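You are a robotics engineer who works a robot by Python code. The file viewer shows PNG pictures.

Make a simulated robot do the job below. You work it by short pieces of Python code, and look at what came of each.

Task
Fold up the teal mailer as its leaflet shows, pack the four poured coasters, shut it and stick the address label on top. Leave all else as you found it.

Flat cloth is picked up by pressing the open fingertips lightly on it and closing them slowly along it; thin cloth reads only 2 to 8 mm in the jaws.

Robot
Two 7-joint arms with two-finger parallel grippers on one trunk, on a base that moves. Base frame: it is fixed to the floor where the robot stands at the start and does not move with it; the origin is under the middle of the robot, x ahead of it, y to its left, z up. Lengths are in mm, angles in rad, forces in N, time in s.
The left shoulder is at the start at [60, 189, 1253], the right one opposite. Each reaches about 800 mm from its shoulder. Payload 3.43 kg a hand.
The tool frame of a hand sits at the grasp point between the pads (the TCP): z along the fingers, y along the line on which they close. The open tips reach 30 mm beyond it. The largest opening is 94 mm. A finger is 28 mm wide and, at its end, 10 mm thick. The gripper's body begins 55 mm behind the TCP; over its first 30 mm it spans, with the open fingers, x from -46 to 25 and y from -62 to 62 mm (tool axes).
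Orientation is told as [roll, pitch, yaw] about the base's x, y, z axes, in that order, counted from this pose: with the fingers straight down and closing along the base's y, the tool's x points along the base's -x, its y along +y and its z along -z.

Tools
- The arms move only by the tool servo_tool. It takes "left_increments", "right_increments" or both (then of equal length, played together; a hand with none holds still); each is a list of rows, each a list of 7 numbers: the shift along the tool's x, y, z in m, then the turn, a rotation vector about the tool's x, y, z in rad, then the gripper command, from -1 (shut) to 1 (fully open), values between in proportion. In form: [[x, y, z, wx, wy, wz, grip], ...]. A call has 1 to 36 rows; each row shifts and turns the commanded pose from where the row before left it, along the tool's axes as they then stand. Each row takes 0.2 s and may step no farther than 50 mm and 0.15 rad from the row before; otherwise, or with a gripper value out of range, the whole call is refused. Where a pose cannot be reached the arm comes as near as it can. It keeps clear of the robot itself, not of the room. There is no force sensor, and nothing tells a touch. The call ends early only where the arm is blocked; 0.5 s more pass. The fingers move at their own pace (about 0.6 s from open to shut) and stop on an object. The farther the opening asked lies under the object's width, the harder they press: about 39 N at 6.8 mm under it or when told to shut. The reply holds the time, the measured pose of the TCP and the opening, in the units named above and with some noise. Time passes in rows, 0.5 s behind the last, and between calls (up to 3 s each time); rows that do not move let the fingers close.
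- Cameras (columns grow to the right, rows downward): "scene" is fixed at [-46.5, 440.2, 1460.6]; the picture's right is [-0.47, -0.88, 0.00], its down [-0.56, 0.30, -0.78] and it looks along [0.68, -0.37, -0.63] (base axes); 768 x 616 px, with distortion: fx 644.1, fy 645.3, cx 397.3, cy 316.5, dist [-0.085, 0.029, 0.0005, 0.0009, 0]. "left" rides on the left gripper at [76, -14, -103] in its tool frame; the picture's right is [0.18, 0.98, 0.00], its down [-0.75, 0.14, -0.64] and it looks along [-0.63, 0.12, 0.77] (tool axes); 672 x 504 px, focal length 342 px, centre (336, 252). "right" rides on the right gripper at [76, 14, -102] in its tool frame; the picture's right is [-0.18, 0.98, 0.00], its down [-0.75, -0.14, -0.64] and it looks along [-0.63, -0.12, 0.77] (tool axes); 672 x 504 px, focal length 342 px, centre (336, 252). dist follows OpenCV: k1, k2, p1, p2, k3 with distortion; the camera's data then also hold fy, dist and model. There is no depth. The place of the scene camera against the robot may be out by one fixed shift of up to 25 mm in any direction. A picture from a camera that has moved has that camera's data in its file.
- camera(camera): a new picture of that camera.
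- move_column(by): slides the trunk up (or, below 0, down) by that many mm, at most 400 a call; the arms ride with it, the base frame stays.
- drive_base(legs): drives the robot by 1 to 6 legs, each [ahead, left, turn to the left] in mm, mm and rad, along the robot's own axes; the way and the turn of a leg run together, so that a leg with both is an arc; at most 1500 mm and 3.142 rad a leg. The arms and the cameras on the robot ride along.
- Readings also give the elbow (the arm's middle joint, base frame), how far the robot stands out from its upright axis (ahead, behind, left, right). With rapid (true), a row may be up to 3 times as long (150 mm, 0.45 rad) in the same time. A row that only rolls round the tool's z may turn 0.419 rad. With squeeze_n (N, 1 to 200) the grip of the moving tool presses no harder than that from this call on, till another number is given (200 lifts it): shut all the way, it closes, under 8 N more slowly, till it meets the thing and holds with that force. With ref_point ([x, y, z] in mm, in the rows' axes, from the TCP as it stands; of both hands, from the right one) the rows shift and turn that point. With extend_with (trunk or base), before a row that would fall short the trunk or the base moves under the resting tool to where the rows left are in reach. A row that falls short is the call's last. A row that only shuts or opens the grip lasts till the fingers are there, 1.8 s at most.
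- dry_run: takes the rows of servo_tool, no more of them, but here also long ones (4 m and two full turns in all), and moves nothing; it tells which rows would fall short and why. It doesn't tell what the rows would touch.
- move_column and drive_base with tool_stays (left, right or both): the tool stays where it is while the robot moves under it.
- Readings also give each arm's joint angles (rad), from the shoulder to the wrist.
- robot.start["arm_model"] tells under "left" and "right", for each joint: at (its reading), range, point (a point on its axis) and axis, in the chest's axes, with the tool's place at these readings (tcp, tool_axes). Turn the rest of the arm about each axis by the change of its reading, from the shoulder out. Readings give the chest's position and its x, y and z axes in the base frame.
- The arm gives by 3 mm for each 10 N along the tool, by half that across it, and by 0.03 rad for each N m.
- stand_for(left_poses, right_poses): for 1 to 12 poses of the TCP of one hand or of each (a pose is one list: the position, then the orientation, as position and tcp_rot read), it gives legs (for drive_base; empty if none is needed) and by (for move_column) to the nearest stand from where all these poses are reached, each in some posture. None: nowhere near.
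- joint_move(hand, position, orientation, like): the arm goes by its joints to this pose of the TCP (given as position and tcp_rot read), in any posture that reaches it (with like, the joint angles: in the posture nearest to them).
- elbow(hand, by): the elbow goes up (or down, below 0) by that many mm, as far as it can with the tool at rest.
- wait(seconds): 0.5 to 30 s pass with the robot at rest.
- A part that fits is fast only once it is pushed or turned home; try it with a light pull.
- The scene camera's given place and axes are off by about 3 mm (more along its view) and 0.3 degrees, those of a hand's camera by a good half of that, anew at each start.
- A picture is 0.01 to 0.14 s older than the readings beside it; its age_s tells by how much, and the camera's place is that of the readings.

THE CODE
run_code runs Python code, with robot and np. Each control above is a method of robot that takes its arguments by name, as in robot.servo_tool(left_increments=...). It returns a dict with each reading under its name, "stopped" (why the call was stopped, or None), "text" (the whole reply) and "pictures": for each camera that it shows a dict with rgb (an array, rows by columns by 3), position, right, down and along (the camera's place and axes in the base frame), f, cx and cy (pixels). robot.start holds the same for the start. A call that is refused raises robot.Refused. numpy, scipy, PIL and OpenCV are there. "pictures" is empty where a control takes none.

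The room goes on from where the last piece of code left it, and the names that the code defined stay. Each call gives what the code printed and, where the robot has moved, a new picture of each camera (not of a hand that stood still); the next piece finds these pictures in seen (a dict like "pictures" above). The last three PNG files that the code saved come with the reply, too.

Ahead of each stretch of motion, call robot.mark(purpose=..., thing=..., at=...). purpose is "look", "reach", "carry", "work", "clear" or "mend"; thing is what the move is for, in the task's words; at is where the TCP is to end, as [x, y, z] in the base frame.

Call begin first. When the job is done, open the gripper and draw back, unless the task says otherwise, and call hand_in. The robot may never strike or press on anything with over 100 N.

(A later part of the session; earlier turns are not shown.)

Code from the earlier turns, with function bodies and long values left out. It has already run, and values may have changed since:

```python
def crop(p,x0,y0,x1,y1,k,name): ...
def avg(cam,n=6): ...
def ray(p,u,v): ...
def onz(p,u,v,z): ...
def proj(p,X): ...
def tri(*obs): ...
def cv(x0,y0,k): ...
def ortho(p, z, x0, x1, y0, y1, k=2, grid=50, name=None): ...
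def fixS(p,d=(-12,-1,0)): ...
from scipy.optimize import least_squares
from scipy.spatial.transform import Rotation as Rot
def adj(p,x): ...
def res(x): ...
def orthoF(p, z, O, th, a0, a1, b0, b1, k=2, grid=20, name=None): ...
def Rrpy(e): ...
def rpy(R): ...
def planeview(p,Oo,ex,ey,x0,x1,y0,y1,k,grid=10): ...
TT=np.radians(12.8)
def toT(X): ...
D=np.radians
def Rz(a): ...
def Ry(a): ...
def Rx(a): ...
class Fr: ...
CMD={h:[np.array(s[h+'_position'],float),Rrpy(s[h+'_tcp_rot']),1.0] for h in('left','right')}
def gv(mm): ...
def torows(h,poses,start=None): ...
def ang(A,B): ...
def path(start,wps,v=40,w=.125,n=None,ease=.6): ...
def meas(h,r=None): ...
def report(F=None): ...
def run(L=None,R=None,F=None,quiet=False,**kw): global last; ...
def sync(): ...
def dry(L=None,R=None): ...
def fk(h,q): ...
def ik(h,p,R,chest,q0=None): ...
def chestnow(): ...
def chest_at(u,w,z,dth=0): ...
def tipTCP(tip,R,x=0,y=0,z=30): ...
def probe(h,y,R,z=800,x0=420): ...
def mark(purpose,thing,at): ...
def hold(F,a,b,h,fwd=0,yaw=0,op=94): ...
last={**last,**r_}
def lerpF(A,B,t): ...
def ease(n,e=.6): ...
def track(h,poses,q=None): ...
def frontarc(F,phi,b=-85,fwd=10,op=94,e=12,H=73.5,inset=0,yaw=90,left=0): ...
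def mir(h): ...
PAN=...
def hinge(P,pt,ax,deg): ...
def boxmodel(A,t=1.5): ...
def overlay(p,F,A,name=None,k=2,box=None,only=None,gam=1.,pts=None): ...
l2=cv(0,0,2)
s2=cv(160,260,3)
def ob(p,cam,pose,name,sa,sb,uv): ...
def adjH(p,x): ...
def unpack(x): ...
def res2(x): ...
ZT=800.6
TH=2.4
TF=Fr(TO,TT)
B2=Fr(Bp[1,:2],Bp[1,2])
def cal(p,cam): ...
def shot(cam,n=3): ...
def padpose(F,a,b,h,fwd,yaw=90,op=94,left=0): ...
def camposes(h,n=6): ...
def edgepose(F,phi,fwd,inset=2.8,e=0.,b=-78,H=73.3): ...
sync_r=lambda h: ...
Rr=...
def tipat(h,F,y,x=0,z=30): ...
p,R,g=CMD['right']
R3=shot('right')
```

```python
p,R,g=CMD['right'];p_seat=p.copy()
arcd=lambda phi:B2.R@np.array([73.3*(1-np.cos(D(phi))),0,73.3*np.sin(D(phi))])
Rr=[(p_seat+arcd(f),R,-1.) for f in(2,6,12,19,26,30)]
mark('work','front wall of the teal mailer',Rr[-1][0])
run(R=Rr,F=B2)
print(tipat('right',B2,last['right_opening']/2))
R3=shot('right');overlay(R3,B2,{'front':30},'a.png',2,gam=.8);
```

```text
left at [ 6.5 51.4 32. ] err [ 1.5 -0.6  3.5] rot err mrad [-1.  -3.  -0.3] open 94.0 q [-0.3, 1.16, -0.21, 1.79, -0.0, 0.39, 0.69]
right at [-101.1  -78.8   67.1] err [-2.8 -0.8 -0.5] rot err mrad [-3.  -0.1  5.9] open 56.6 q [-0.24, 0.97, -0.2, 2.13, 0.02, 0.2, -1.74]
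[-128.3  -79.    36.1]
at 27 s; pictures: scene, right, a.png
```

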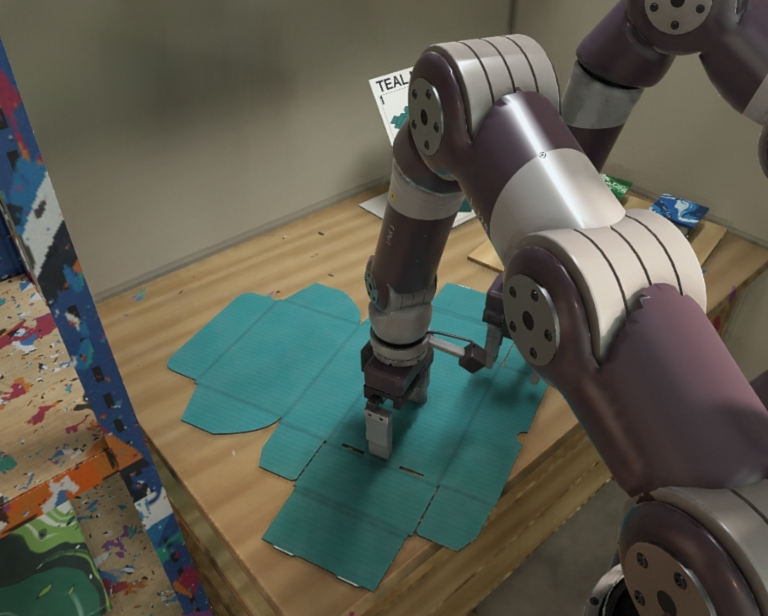

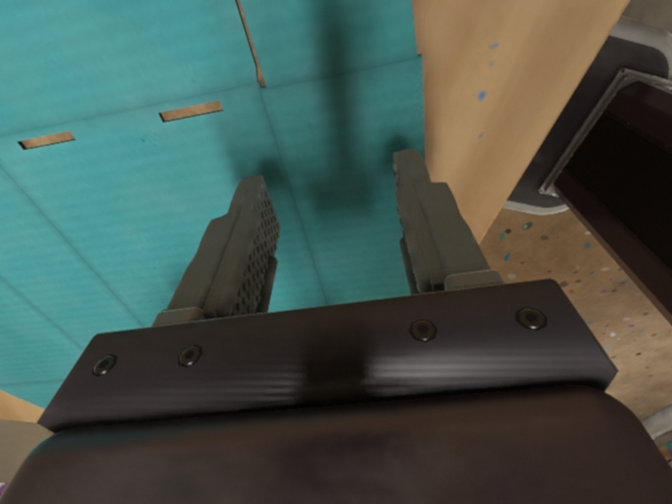

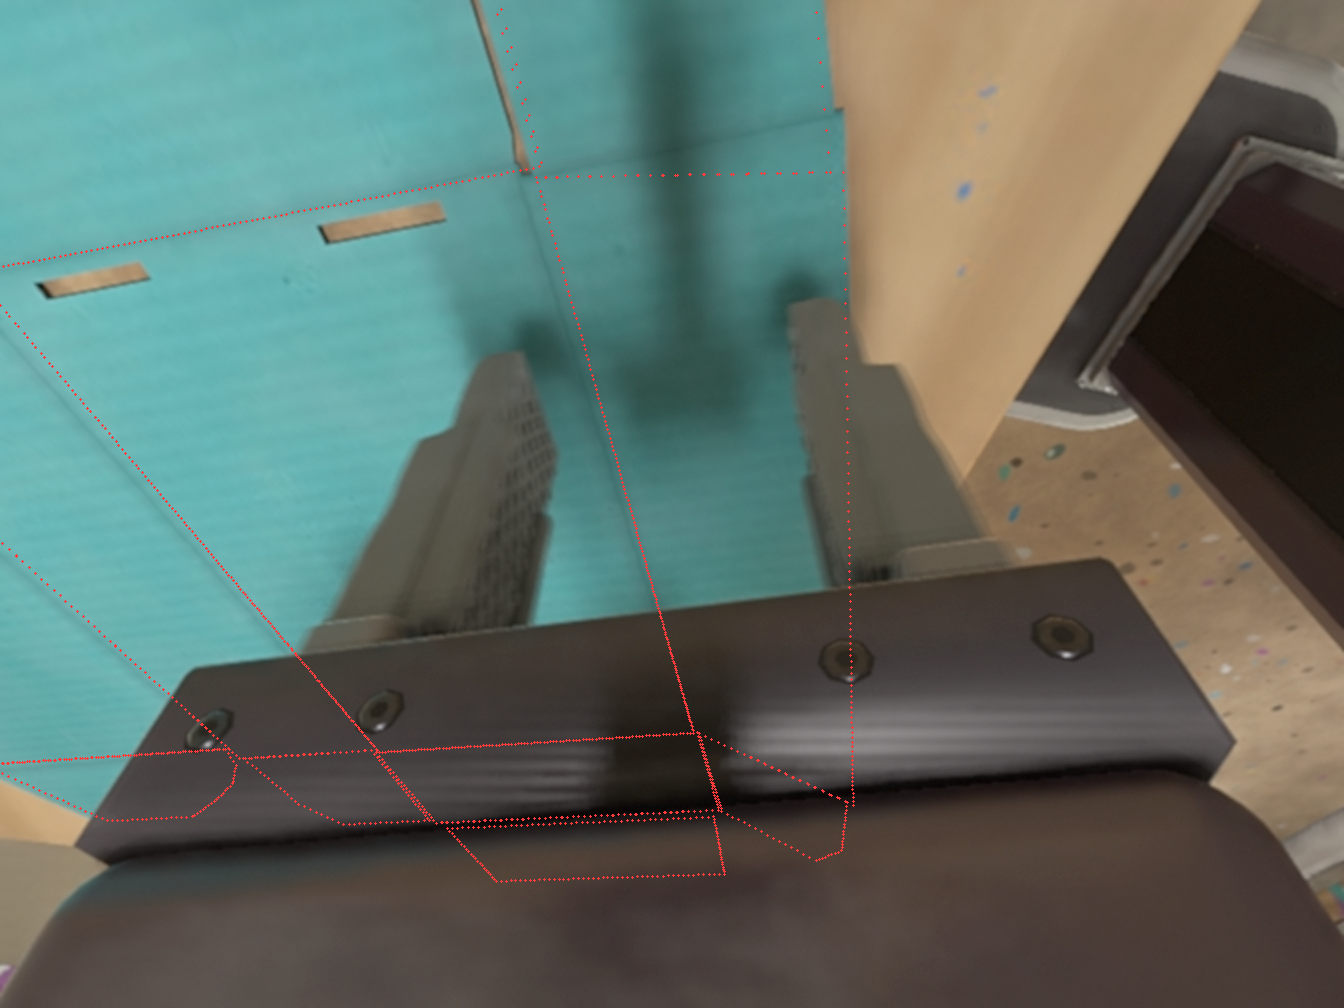

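```python
def rotF(F,a,b,deg,da=0,db=0):
    c=F.p(a,b,0);o=c+Rz(D(deg))@(F.o-c)+F.R@[da,db,0];return Fr(o,F.th+D(deg))
B3=rotF(B2,6,51,1.0)
S3=shot('scene');overlay(S3,B3,{},'a.png',3,(160,260,600,600))
def hold2(F,a,b,h,yaw=90,op=60,fwd=0,left=0):
    R=F.rot(yaw,fwd,left);return (tipTCP(F.p(a,b,h),R),R,gv(op))
def under(F,phi,fwd,e,gap,b,yaw=-90,op=94,H=73.3):
    f=D(phi);t=D(fwd);E=np.array([-76-H*np.cos(f),H*np.sin(f)])
    if phi>90-fwd: tip=np.array([-76-(H-e)*np.cos(f)-TH*np.sin(f),(H-e)*np.sin(f)])
    else: tip=E+e*np.array([np.sin(t),-np.cos(t)])-gap*np.array([np.cos(t),np.sin(t)])-[TH*np.sin(f),0]
    return padpose(F,tip[0],b,tip[1],fwd,yaw=yaw,op=op)
CMD['right'][2]=gv(40)
Rr=path(CMD['right'],[hold2(B3,-40,-70,35),hold2(B3,25,-50,10)],n=11)+[hold2(B3,25,-50,h) for h in(3,-1.5)]
p,R,g=CMD['left']
Lr=path(CMD['left'],[(p+[0,0,22],R,g),padpose(B3,-150,112,45,18,yaw=-62),under(B3,0,30,-14,5,118)])
arc=[under(B3,0,30,14,3,118)]+[under(B3,f,30*min(1,(95-f)/45) if f<95 else 0,12,0,118) for f in range(0,111,10)]
dry(L=Lr+arc,R=Rr);print(len(Lr));print(np.round(track('left',Lr+arc)[::3],2).tolist())
print([TF.inv(B3.p(-149.3,b,0)) for b in(104,116,132)])
```

```text
every row is in reach
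15
[[-0.31, 1.14, -0.22, 1.79, -0.01, 0.44, 0.7, 0.0], [-0.37, 1.0, -0.19, 1.99, -0.3, 0.32, 0.71, 0.0], [-0.46, 0.56, 0.38, 2.04, -1.28, 0.19, 1.42, 0.0], [-0.56, 0.15, 0.94, 1.92, -1.75, 0.26, 1.62, 0.0], [-0.72, 0.19, 1.03, 1.86, -1.89, 0.44, 1.57, 0.0], [-0.73, 0.31, 1.12, 1.72, -2.02, 0.53, 1.57, 0.0], [-0.71, 0.25, 1.04, 1.82, -1.96, 0.51, 1.49, 0.0], [-0.64, 0.21, 0.92, 1.9, -1.91, 0.47, 1.35, 0.0], [-0.34, 0.72, 0.03, 2.18, -0.97, 0.15, 0.13, 0.01], [-0.21, 0.87, -0.07, 1.99, -0.01, 0.36, -0.95, 0.0]]
[array([  -8.4, -268. ,    0. ]), array([ -13. , -256.9,    0. ]), array([ -19.2, -242.2,    0. ])]
at 30 s; pictures: scene, right, a.png
```

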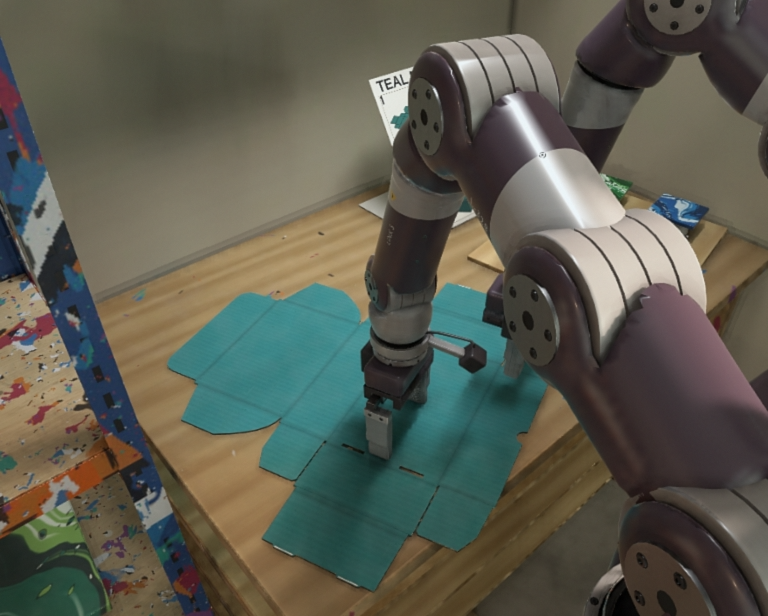

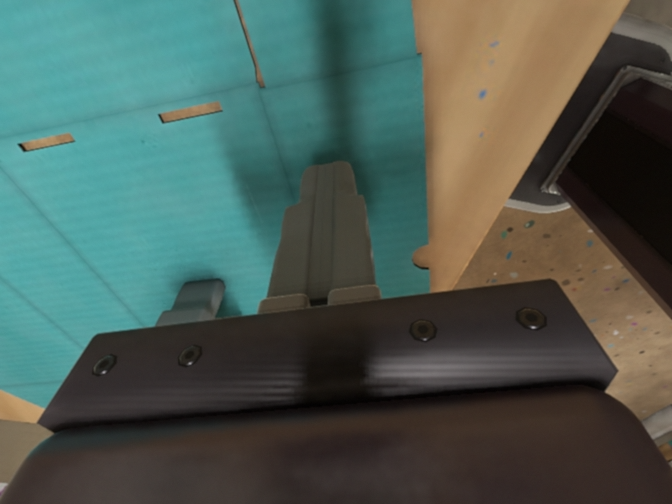

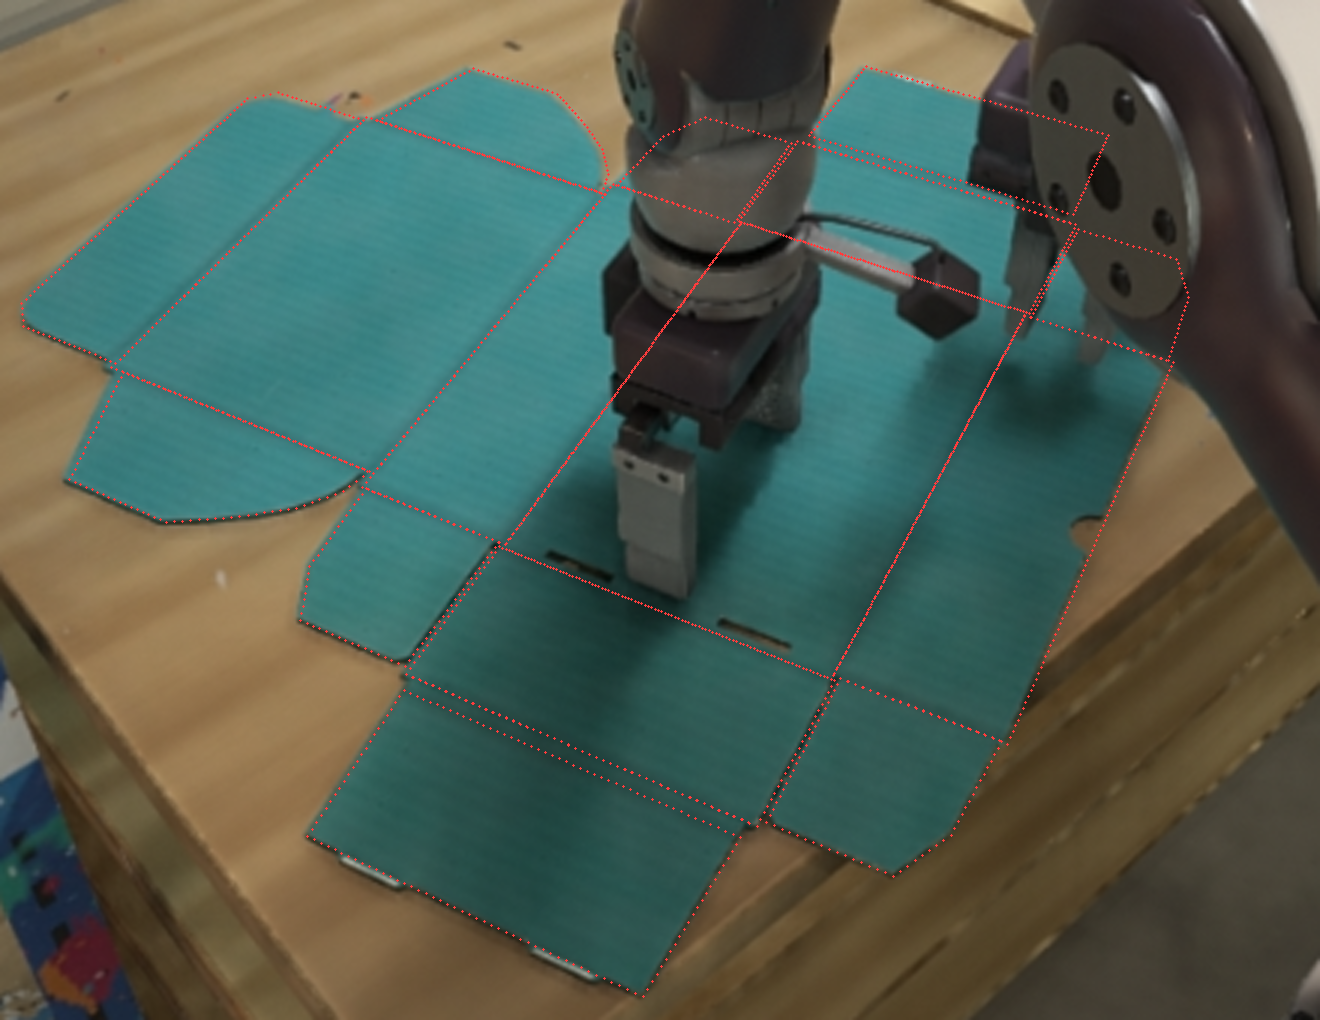

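```python
def tipcorners(pose):
    p,R,g=pose;op=(g+1)*47
    return np.array([p+R@[x,sg*(op/2+y),30] for x in(-14,14) for sg in(-1,1) for y in(0,10)])
CMD['right'][2]=-1.
Rr=path(CMD['right'],[hold2(B3,-40,-70,35,op=40),hold2(B3,25,-50,10)],n=11)+[hold2(B3,25,-50,h) for h in(3,-1.5)]
print([round(tipcorners(x)[:,2].min()-ZT) for x in Lr])
mark('reach','front wall of the teal mailer',Lr[-1][0])
run(L=Lr,R=Rr,F=B3,squeeze_n=200)
print(tipat('left',B3,-47),tipat('right',B3,0))
L3=shot('left');overlay(L3,B3,{},'a.png',2,gam=.8);
```

```text
[17, 26, 32, 37, 40, 42, 43, 43, 42, 40, 36, 28, 18, 9, 5]
left at [-133.3  118.7   60.5] err [1.7 0.7 1.4] rot err mrad [ 7.   2.6 -3.9] open 94.1 q [-0.78, 0.49, 0.72, 2.08, -2.17, 0.59, 1.81]
right at [ 21.9 -49.7  32.1] err [-3.1  0.3  3.6] rot err mrad [ 5.  -1.   2.5] open 60.2 q [-0.33, 1.32, -0.28, 1.48, 0.0, 0.62, -1.64]
[-159.1  119.1   11.1] [ 22.  -49.6   2.1]
at 34 s; pictures: scene, right, left, a.png
```

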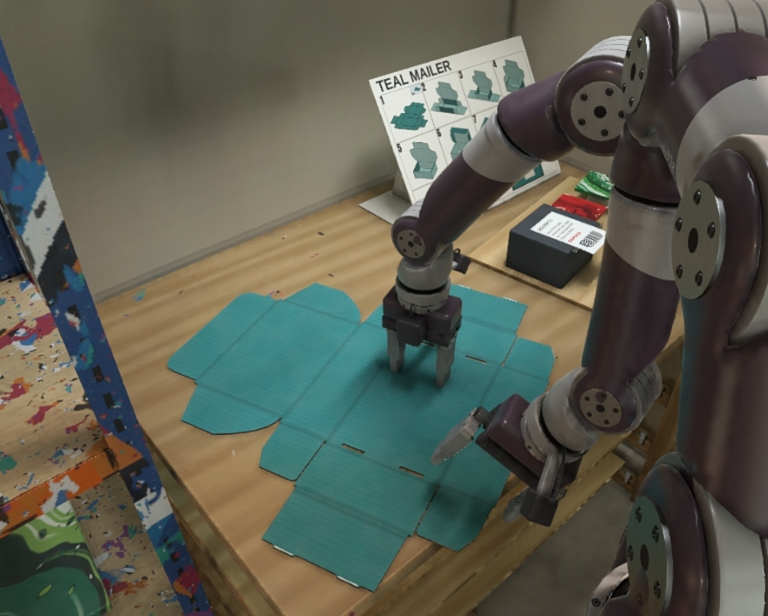

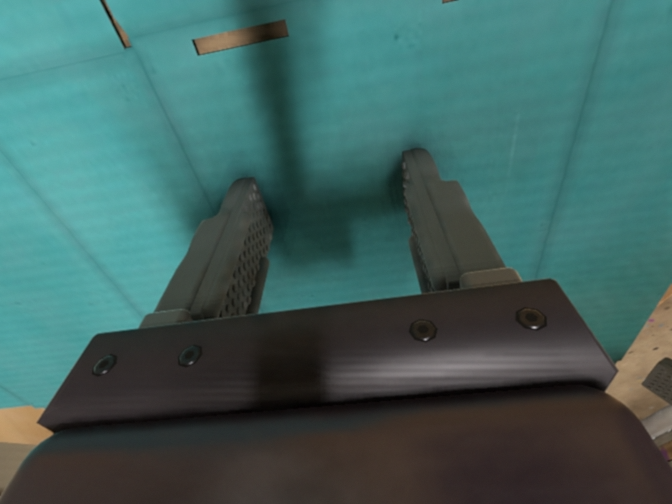

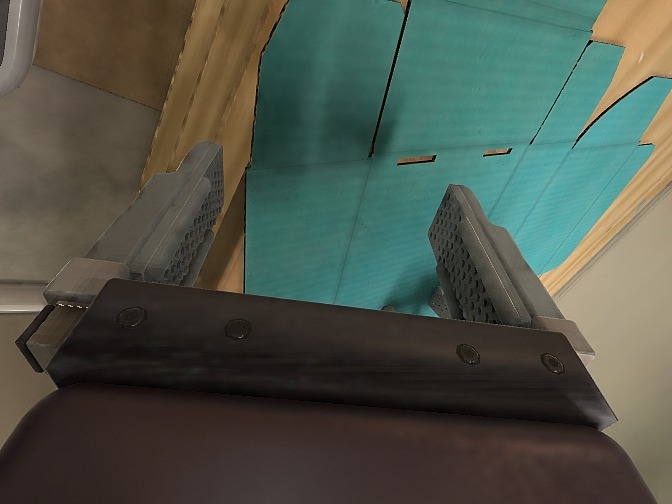

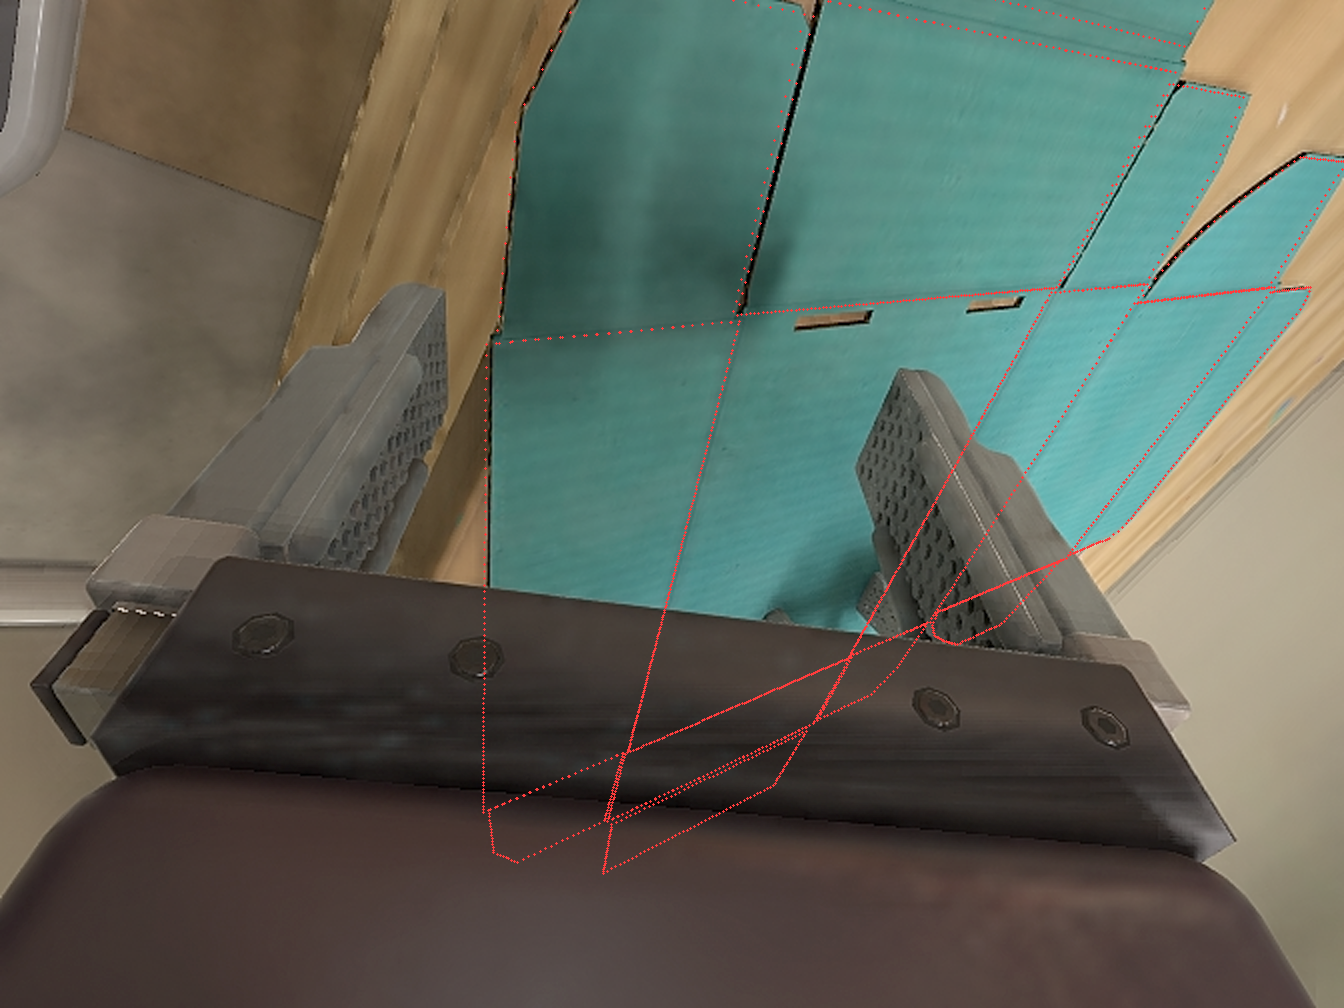

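```python
Lr=[under(B3,0,30,e,4.5,118) for e in(-4,8,15)]+[under(B3,f,30,13,g_,118) for f,g_ in((1,2),(5,1),(12,.5),(21,.5),(31,.5),(41,.5),(50,.5))]
mark('work','front wall of the teal mailer',Lr[-1][0])
run(L=Lr,F=B3)
L3=shot('left');overlay(L3,B3,{'front':50},'a.png',2,gam=.8);
```

```text
left at [-93.8 121.1  94.8] err [-0.6  3.1  0.7] rot err mrad [ 8.  13.6 -5.9] open 94.1 q [-0.62, 0.42, 0.62, 2.13, -2.14, 0.52, 1.59]
right at [ 23.4 -49.4  31.9] err [-1.6  0.6  3.4] rot err mrad [ 2.  -1.  -2.5] open 59.5 q [-0.33, 1.32, -0.28, 1.47, 0.0, 0.62, -1.64]
at 36 s; pictures: scene, left, a.png
```

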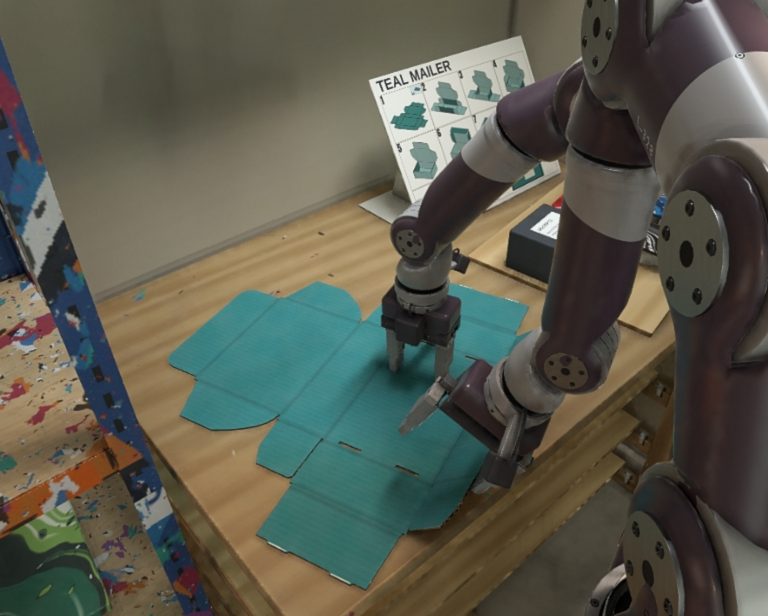

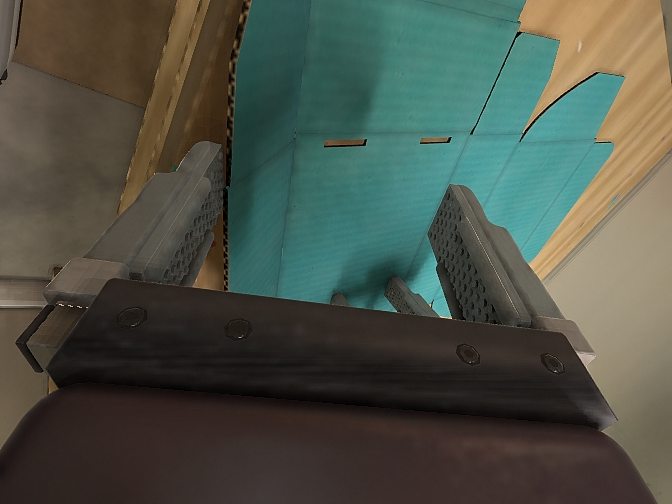

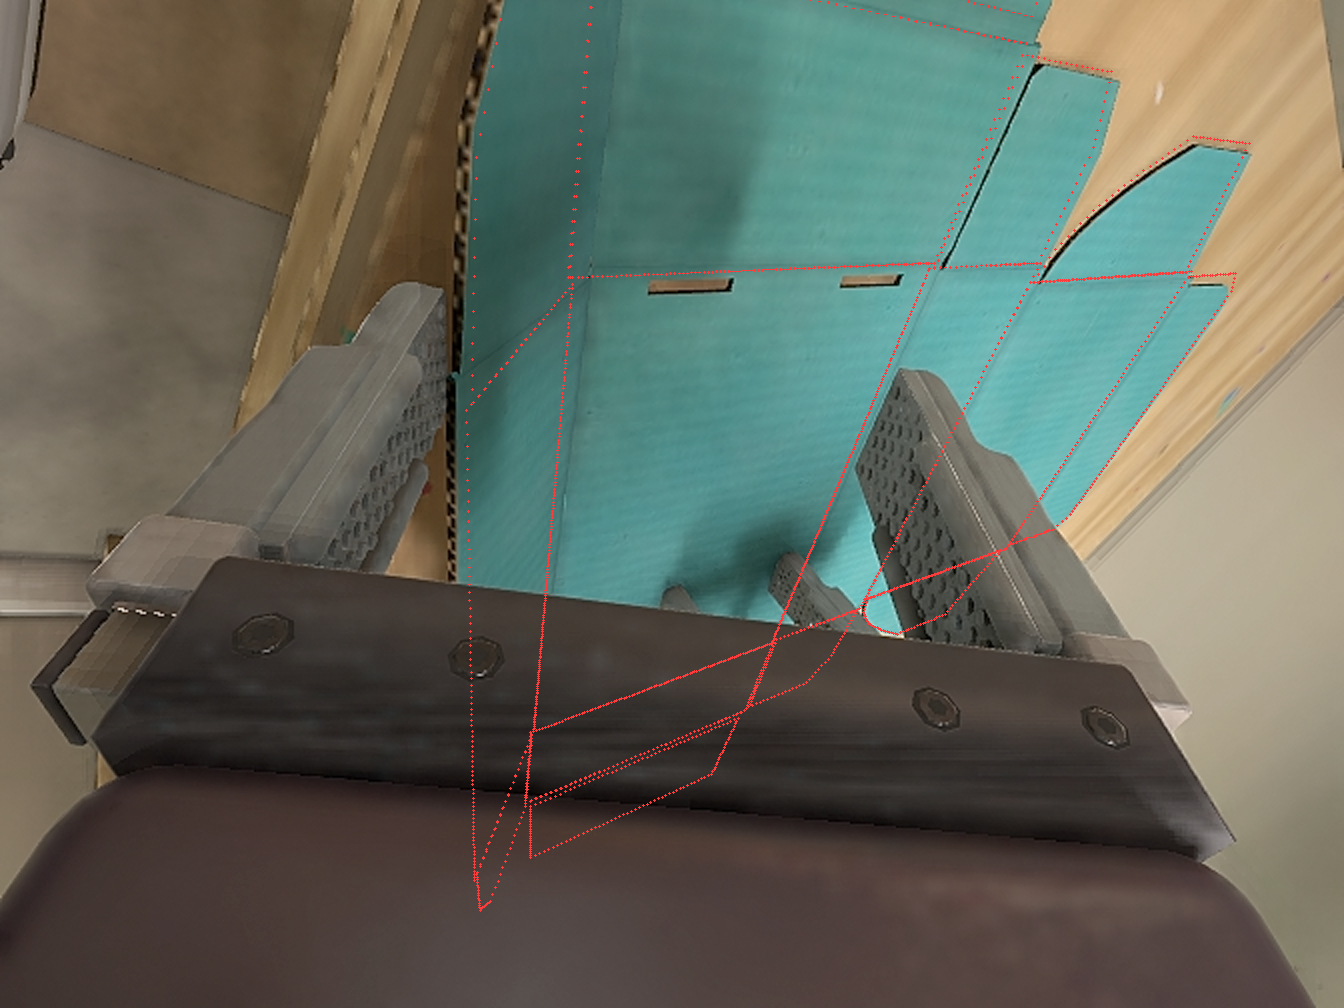

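```python
S3=shot('scene');R3=shot('right')
overlay(S3,B3,{'front':45},'a.png',3,(160,260,600,600));crop(L3,160,60,400,300,5,'b.png')
def mpt(A,panel,i): return boxmodel(A)[panel][i]
def locpt(A,panel,a,b,under=0.):
    old=PAN[panel];PAN[panel]=[(a,b)];X=boxmodel(A)[panel][0];PAN[panel]=old;return X
def fit(obs,F,A,free,pose='xyt',verbose=True):
    # obs: (picture,panel,a,b,(u,v))
    def un(x):
        AA=dict(A);AA.update(zip(free,x[6:]));return AA
    def f(x):
        AA=un(x);Q=Rot.from_rotvec(D(x[3:6])).as_matrix();out=[]
        for p,pn,a,b,uv in obs: out+=list(proj(p,F.p(Q@locpt(AA,pn,a,b)+x[:3]))[0]-uv)
        w={'xyt':[.01,.01,100,100,100,.01],'all':[.01]*6,'none':[100]*6}[pose]
        return np.r_[out,x[:6]*w,(x[6:]-[A.get(k,0) for k in free])*.003]
    o=least_squares(f,np.r_[np.zeros(6),[A.get(k,0) for k in free]],loss='soft_l1',f_scale=1.5)
    if verbose: print('shift',o.x[:3],'rot',o.x[3:6],{k:round(v,1) for k,v in zip(free,o.x[6:])},'res',o.fun[:2*len(obs)].round(1))
    return Fr(F.p(o.x[0],o.x[1],0),F.th+D(o.x[5])),un(o.x)
ob_=[(L3,'floor',-78.3,116,l2(590,277)),(L3,'floor',78.3,116,l2(943,267)),(L3,'front',-149,115.4,l2(457,374)),(L3,'beL',131,187,l2(1119,82)),(L3,'dustL',269.5,171,l2(1249,152)),(L3,'dustL',214,171,l2(1197,145)),(L3,'outL',77.3,191.5,l2(1041,44))]
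fit(ob_,B3,{'front':45},['front'],'xyt');fit(ob_,B3,{'front':45},['front'],'all')
print(tipat('left',B3,-47))
```

```text
shift [ 4.6  1.4 -0. ] rot [-0.   0.  -1.2] {'front': np.float64(42.1)} res [-0.9 -2.   0.8  0.3 -0.3  1.1  0.6 -0.4  1.1  0.9  0.1  0.   0.7  0.9]
shift [5.6 1.1 0.7] rot [-0.5  0.1 -1.1] {'front': np.float64(41.4)} res [ 0.1 -1.3  1.   0.3 -0.2  0.5 -0.3 -0.6  0.4  0.3 -0.6 -0.5 -0.2  0.9]
[-120.2  121.7   45.7]
at 36 s; pictures: a.png, b.png
```

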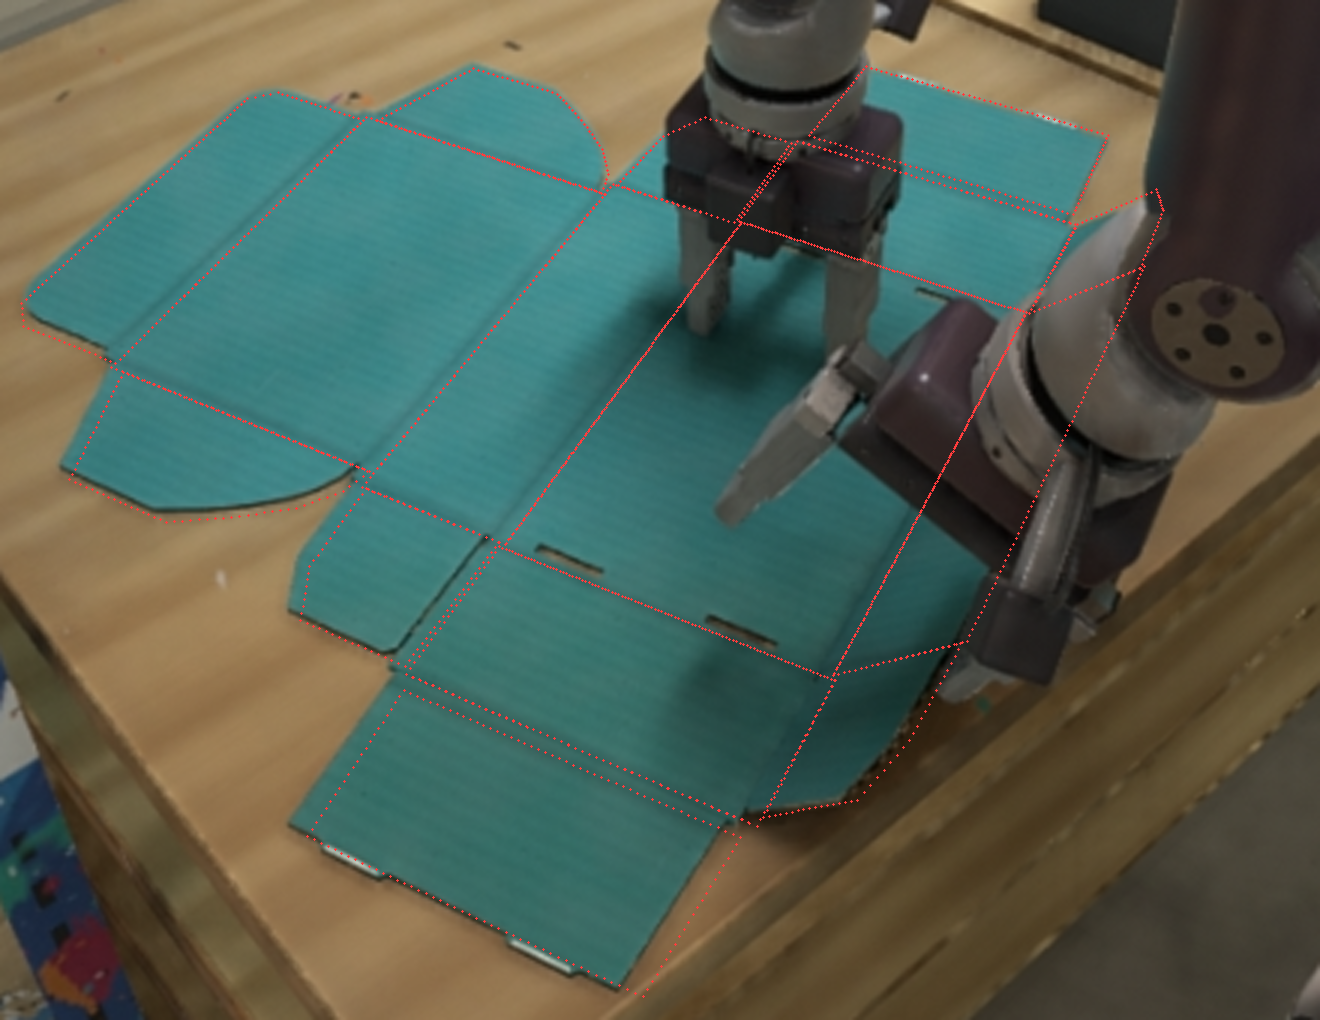

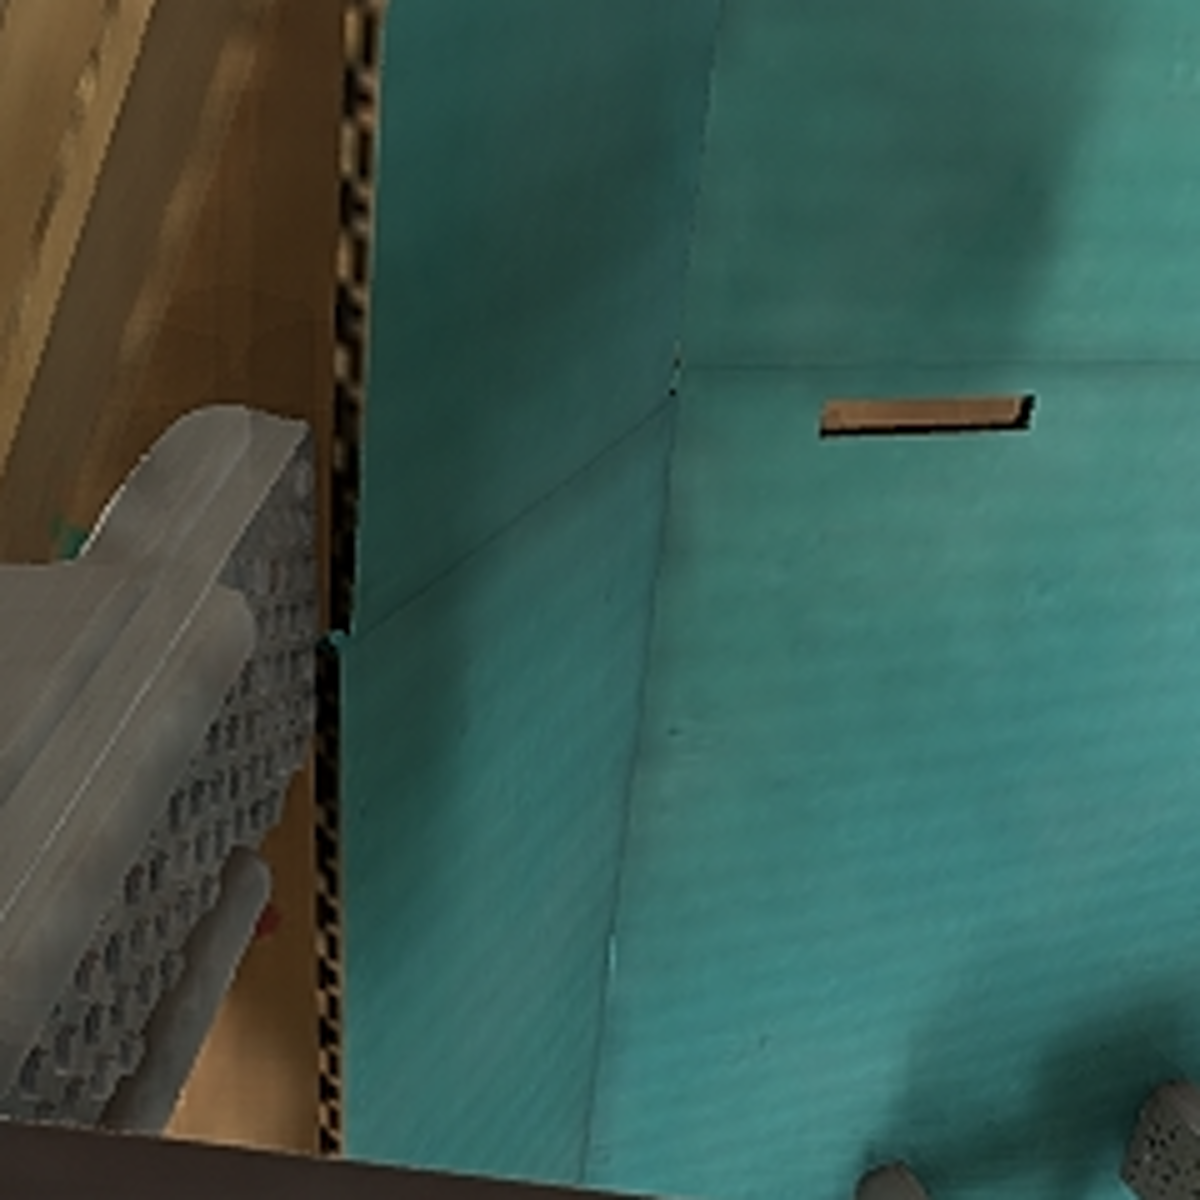

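```python
B4,_=fit(ob_,B3,{'front':45},['front'],'xyt',False)
Lr=[under(B4,f,fw,e,0,116) for f,fw,e in((47,29,7),(56,25,10),(66,19,13),(76,12,15),(86,6,16),(96,2,16),(105,0,16),(112,0,16))]
Lr+=path(Lr[-1],[hold2(B4,-58,108,52,yaw=-90,op=94),hold2(B4,-78,60,48,yaw=-90,op=94)],v=22)
r_=dry(L=Lr)
if 'every row' in r_['text']:
    mark('work','front wall of the teal mailer',Lr[7][0])
    run(L=Lr,F=B4)
    L3=shot('left');S3=shot('scene');overlay(L3,B4,{'front':90},'a.png',2,gam=.8);overlay(S3,B4,{'front':90},'b.png',3,(160,260,600,600))
```

```text
every row is in reach
left at [-77.1  59.2  80.6] err [ 0.9 -0.8  2.6] rot err mrad [-2.  -3.  -5.5] open 94.1 q [-0.42, 0.77, 0.17, 1.92, -0.0, 0.28, -0.78]
right at [ 20.7 -50.8  32.6] err [-0.8  0.2  4.1] rot err mrad [ 3.  -1.9  2.5] open 59.7 q [-0.33, 1.35, -0.28, 1.46, 0.0, 0.61, -1.64]
at 40 s; pictures: scene, left, a.png, b.png
```

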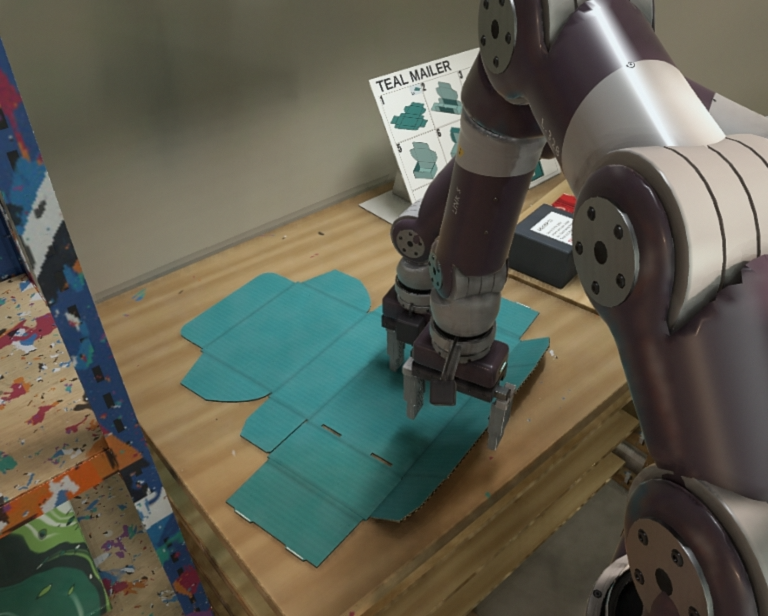

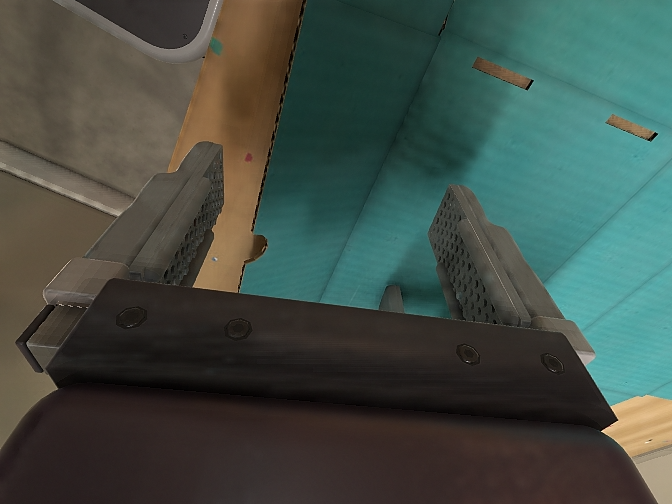

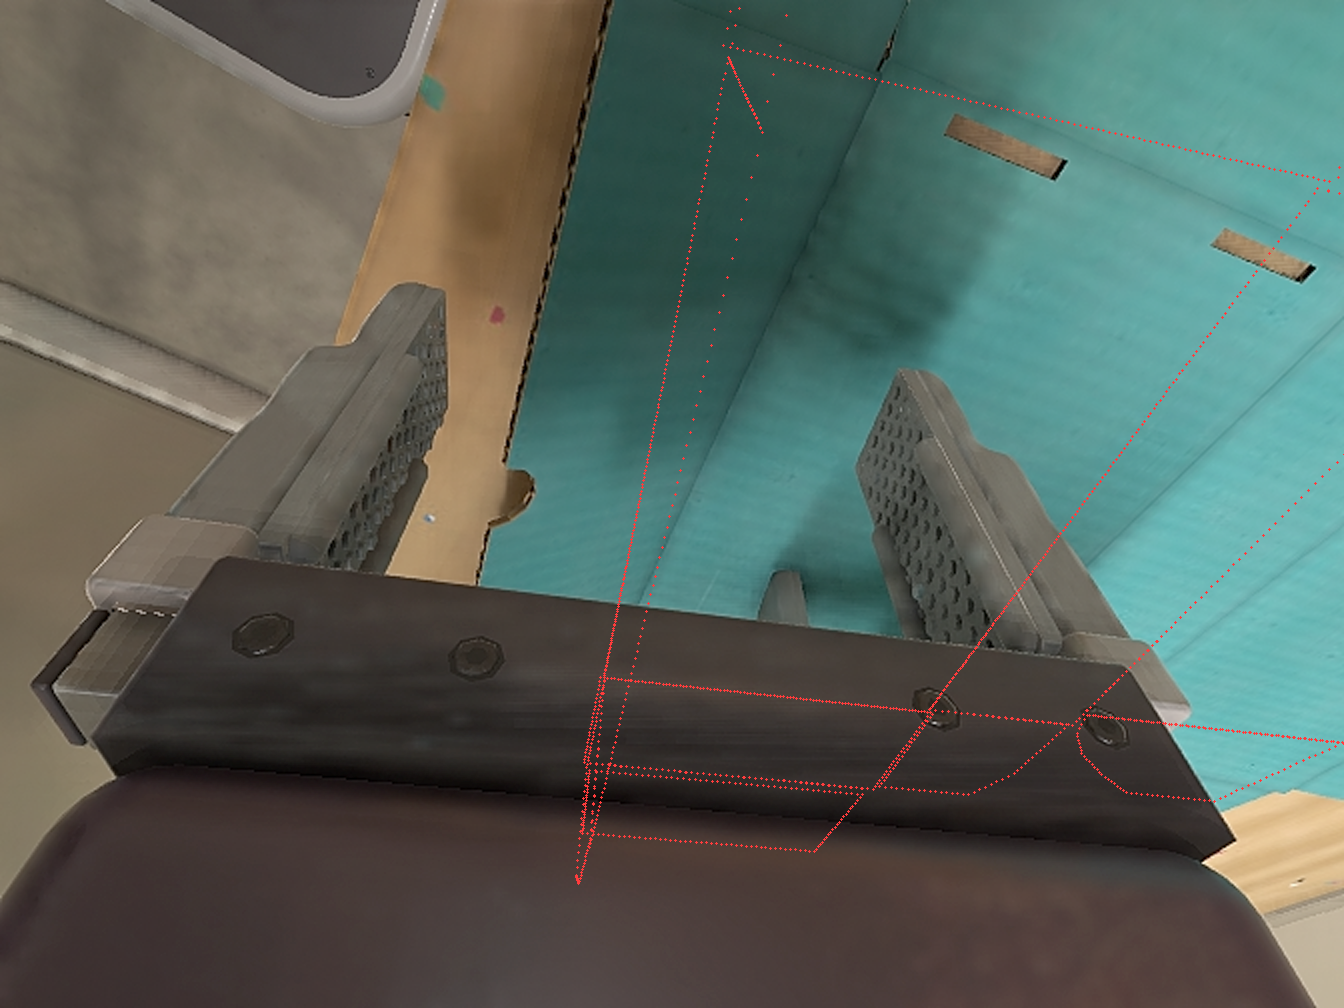

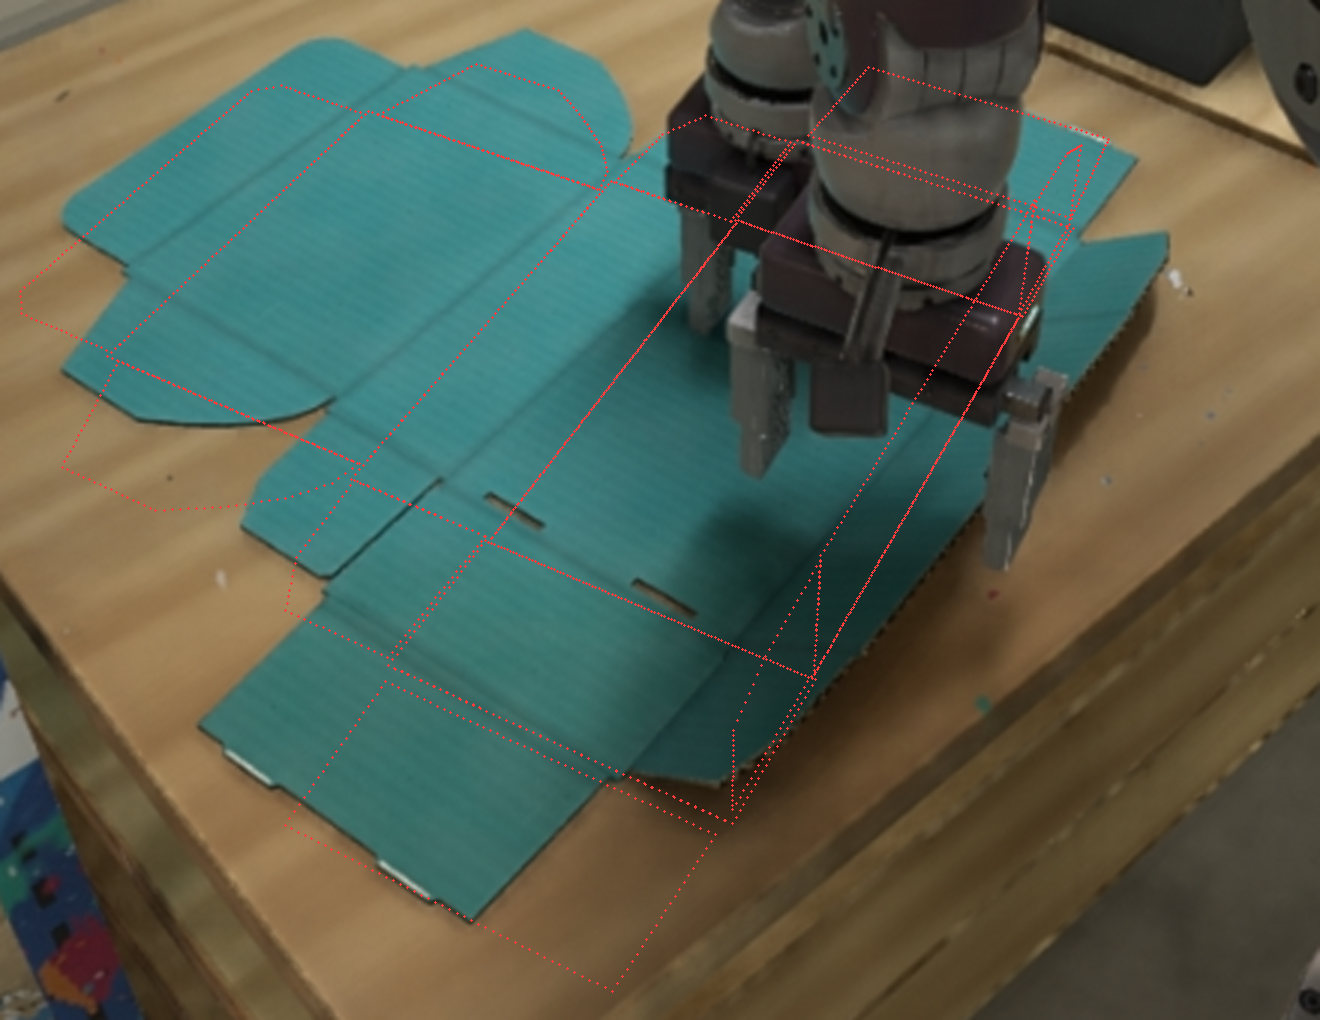

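```python
ob_=[(S3,'inL',70,268,s2(199,724)),(S3,'inL',-70,268,s2(471,918)),(S3,'beL',131,187,s2(241,524)),(S3,'dustL',269.5,171,s2(63,369)),(S3,'dustR',269.5,-171,s2(528,29)),(S3,'inR',-70,-268,s2(1137,158)),(S3,'floor',78.3,116,s2(441,481)),(L3,'floor',-78.3,116,l2(880,72)),(L3,'front',-149,11,l2(508,470)),(L3,'front',-149,-11,l2(492,524)),(S3,'feL',-131,187,s2(714,779)),(S3,'feR',-131,-187,s2(1168,233))]
B5,A=fit(ob_,rotF(B4,25,-50,-11),{'front':30},['front']);print(TF.inv(B5.o),np.degrees(B5.th-TT))
for pose in Lr[:8]:
    p,R,g=pose;X=B5.inv(p+R@[-14,-47,30]);Y=B5.inv(p+R@[14,-47,30]);print(X,Y,np.degrees(np.arctan2(X[2],-76-X[0])).round(),np.degrees(np.arctan2(Y[2],-76-Y[0])).round())
print(tipat('right',B5,35),tipat('right',B5,-35),tipat('left',B5,47),tipat('left',B5,-47))
overlay(S3,B5,A,'b.png',3,(160,260,600,600));
```

```text
shift [10.7 -8.5  0. ] rot [0.  0.  2.6] {'front': np.float64(34.3)} res [ 0.5 -0.4 -0.4 -0.2  0.2 -0.1 -0.3 -0.3  0.  -0.6  0.2 -0.3  0.5 -1.
 -0.5 -0.5  0.3 -1.9  1.2  1.4  1.1  1.5  0.3 -0.5]
[ 193.2 -301.7    0. ] 13.261470632540906
[-157.5   86.4   47.5] [-161.6  114.1   47.5] 30.0 29.0
[-148.    87.8   51.7] [-152.1  115.5   51.7] 36.0 34.0
[-137.1   89.4   54.7] [-141.2  117.1   54.7] 42.0 40.0
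[-126.4   91.    56.5] [-130.5  118.7   56.5] 48.0 46.0
[-116.    92.5   57.2] [-120.1  120.2   57.2] 55.0 52.0
[-106.1   94.    57. ] [-110.2  121.7   57. ] 62.0 59.0
[-97.3  95.3  55.3] [-101.4  123.    55.3] 69.0 65.0
[-90.6  96.3  53.1] [-94.7 124.   53.1] 75.0 71.0
[-26.2 -49.4   2.5] [ 42.8 -37.5   2.7] [-57.9  57.6  50.7] [-150.9   44.4   50.5]
at 40 s; pictures: b.png
```

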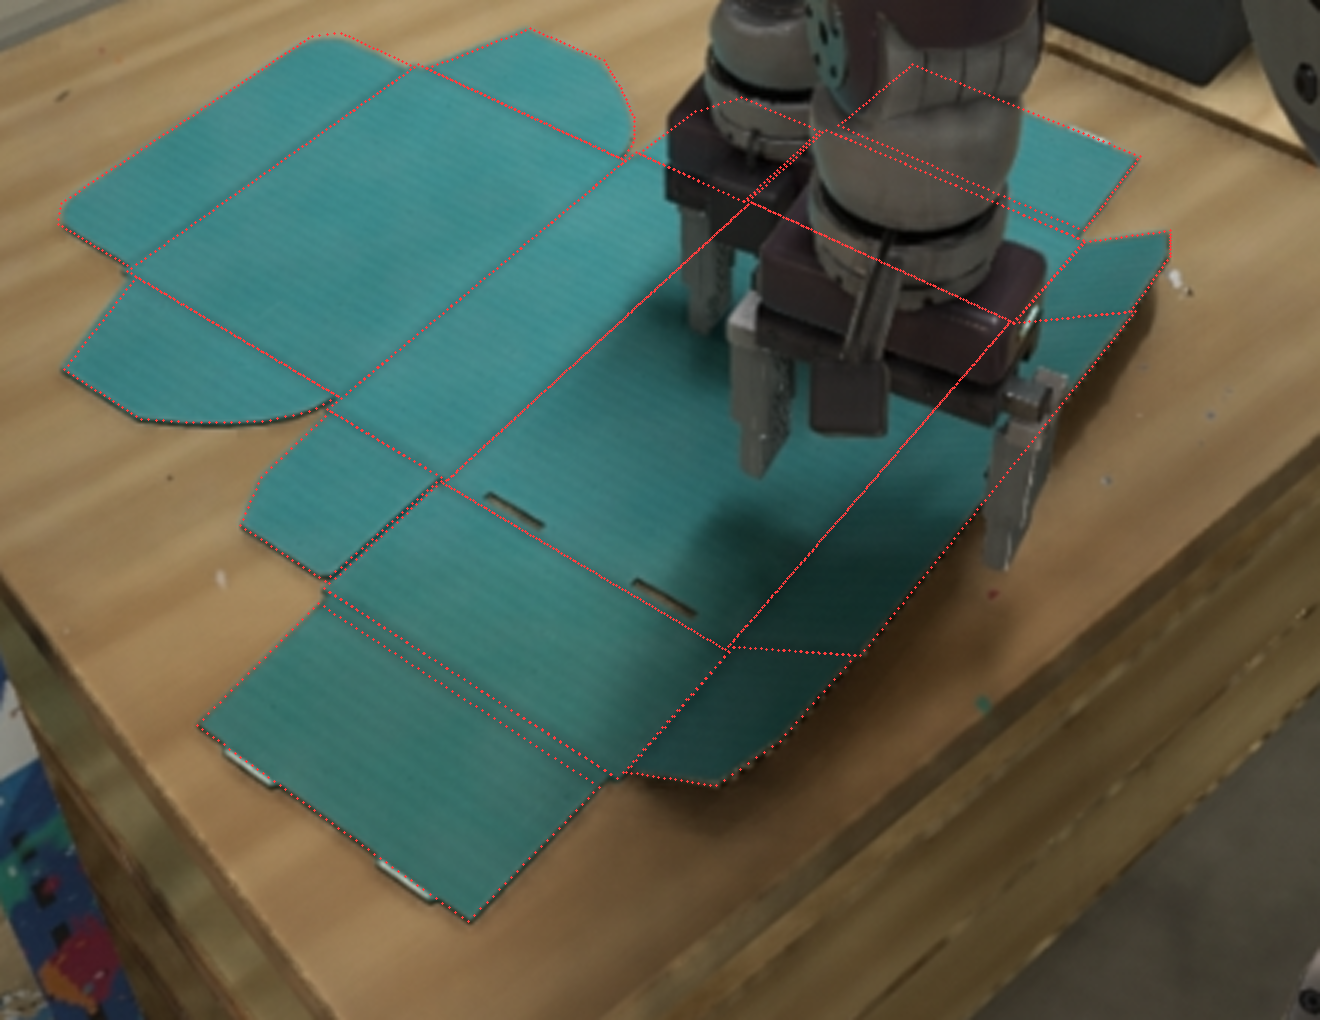

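```python
p,R,g=CMD['right'];Rh=R.copy()
hr=lambda a,b,h,op:(B5.p(a,b,h+30),Rh,gv(op))
Rr=[(p+[0,0,10],R,g),hr(24,-34,10,54),hr(30,-28,4,50),hr(30,-28,-1,50),hr(30,-28,-5.5,50)]
Lr=path(CMD['left'],[under(B5,34,25,14,7,42,op=56)],n=5,ease=.3)
arcF=[under(B5,f,25,15,0,42,op=44) for f in(36,44,54,64,74,84,94,104,113,121,128,132,132,132)]
back=[under(B5,f,fw,15,0,42,op=44) for f,fw in((124,24),(112,20),(98,14))]+[hold2(B5,-80,42,52,yaw=-90,op=50,fwd=5),hold2(B5,-80,42,50,yaw=-90,op=56)]
r_=dry(L=Lr+arcF+back,R=Rr)
print([B5.inv(tipcorners(x)[2:4].mean(0)).round().tolist() for x in Lr])
```

```text
every row is in reach
[[-56.0, 42.0, 49.0], [-63.0, 38.0, 51.0], [-70.0, 34.0, 51.0], [-78.0, 30.0, 52.0], [-83.0, 28.0, 51.0]]
at 40 s; pictures: scene
```

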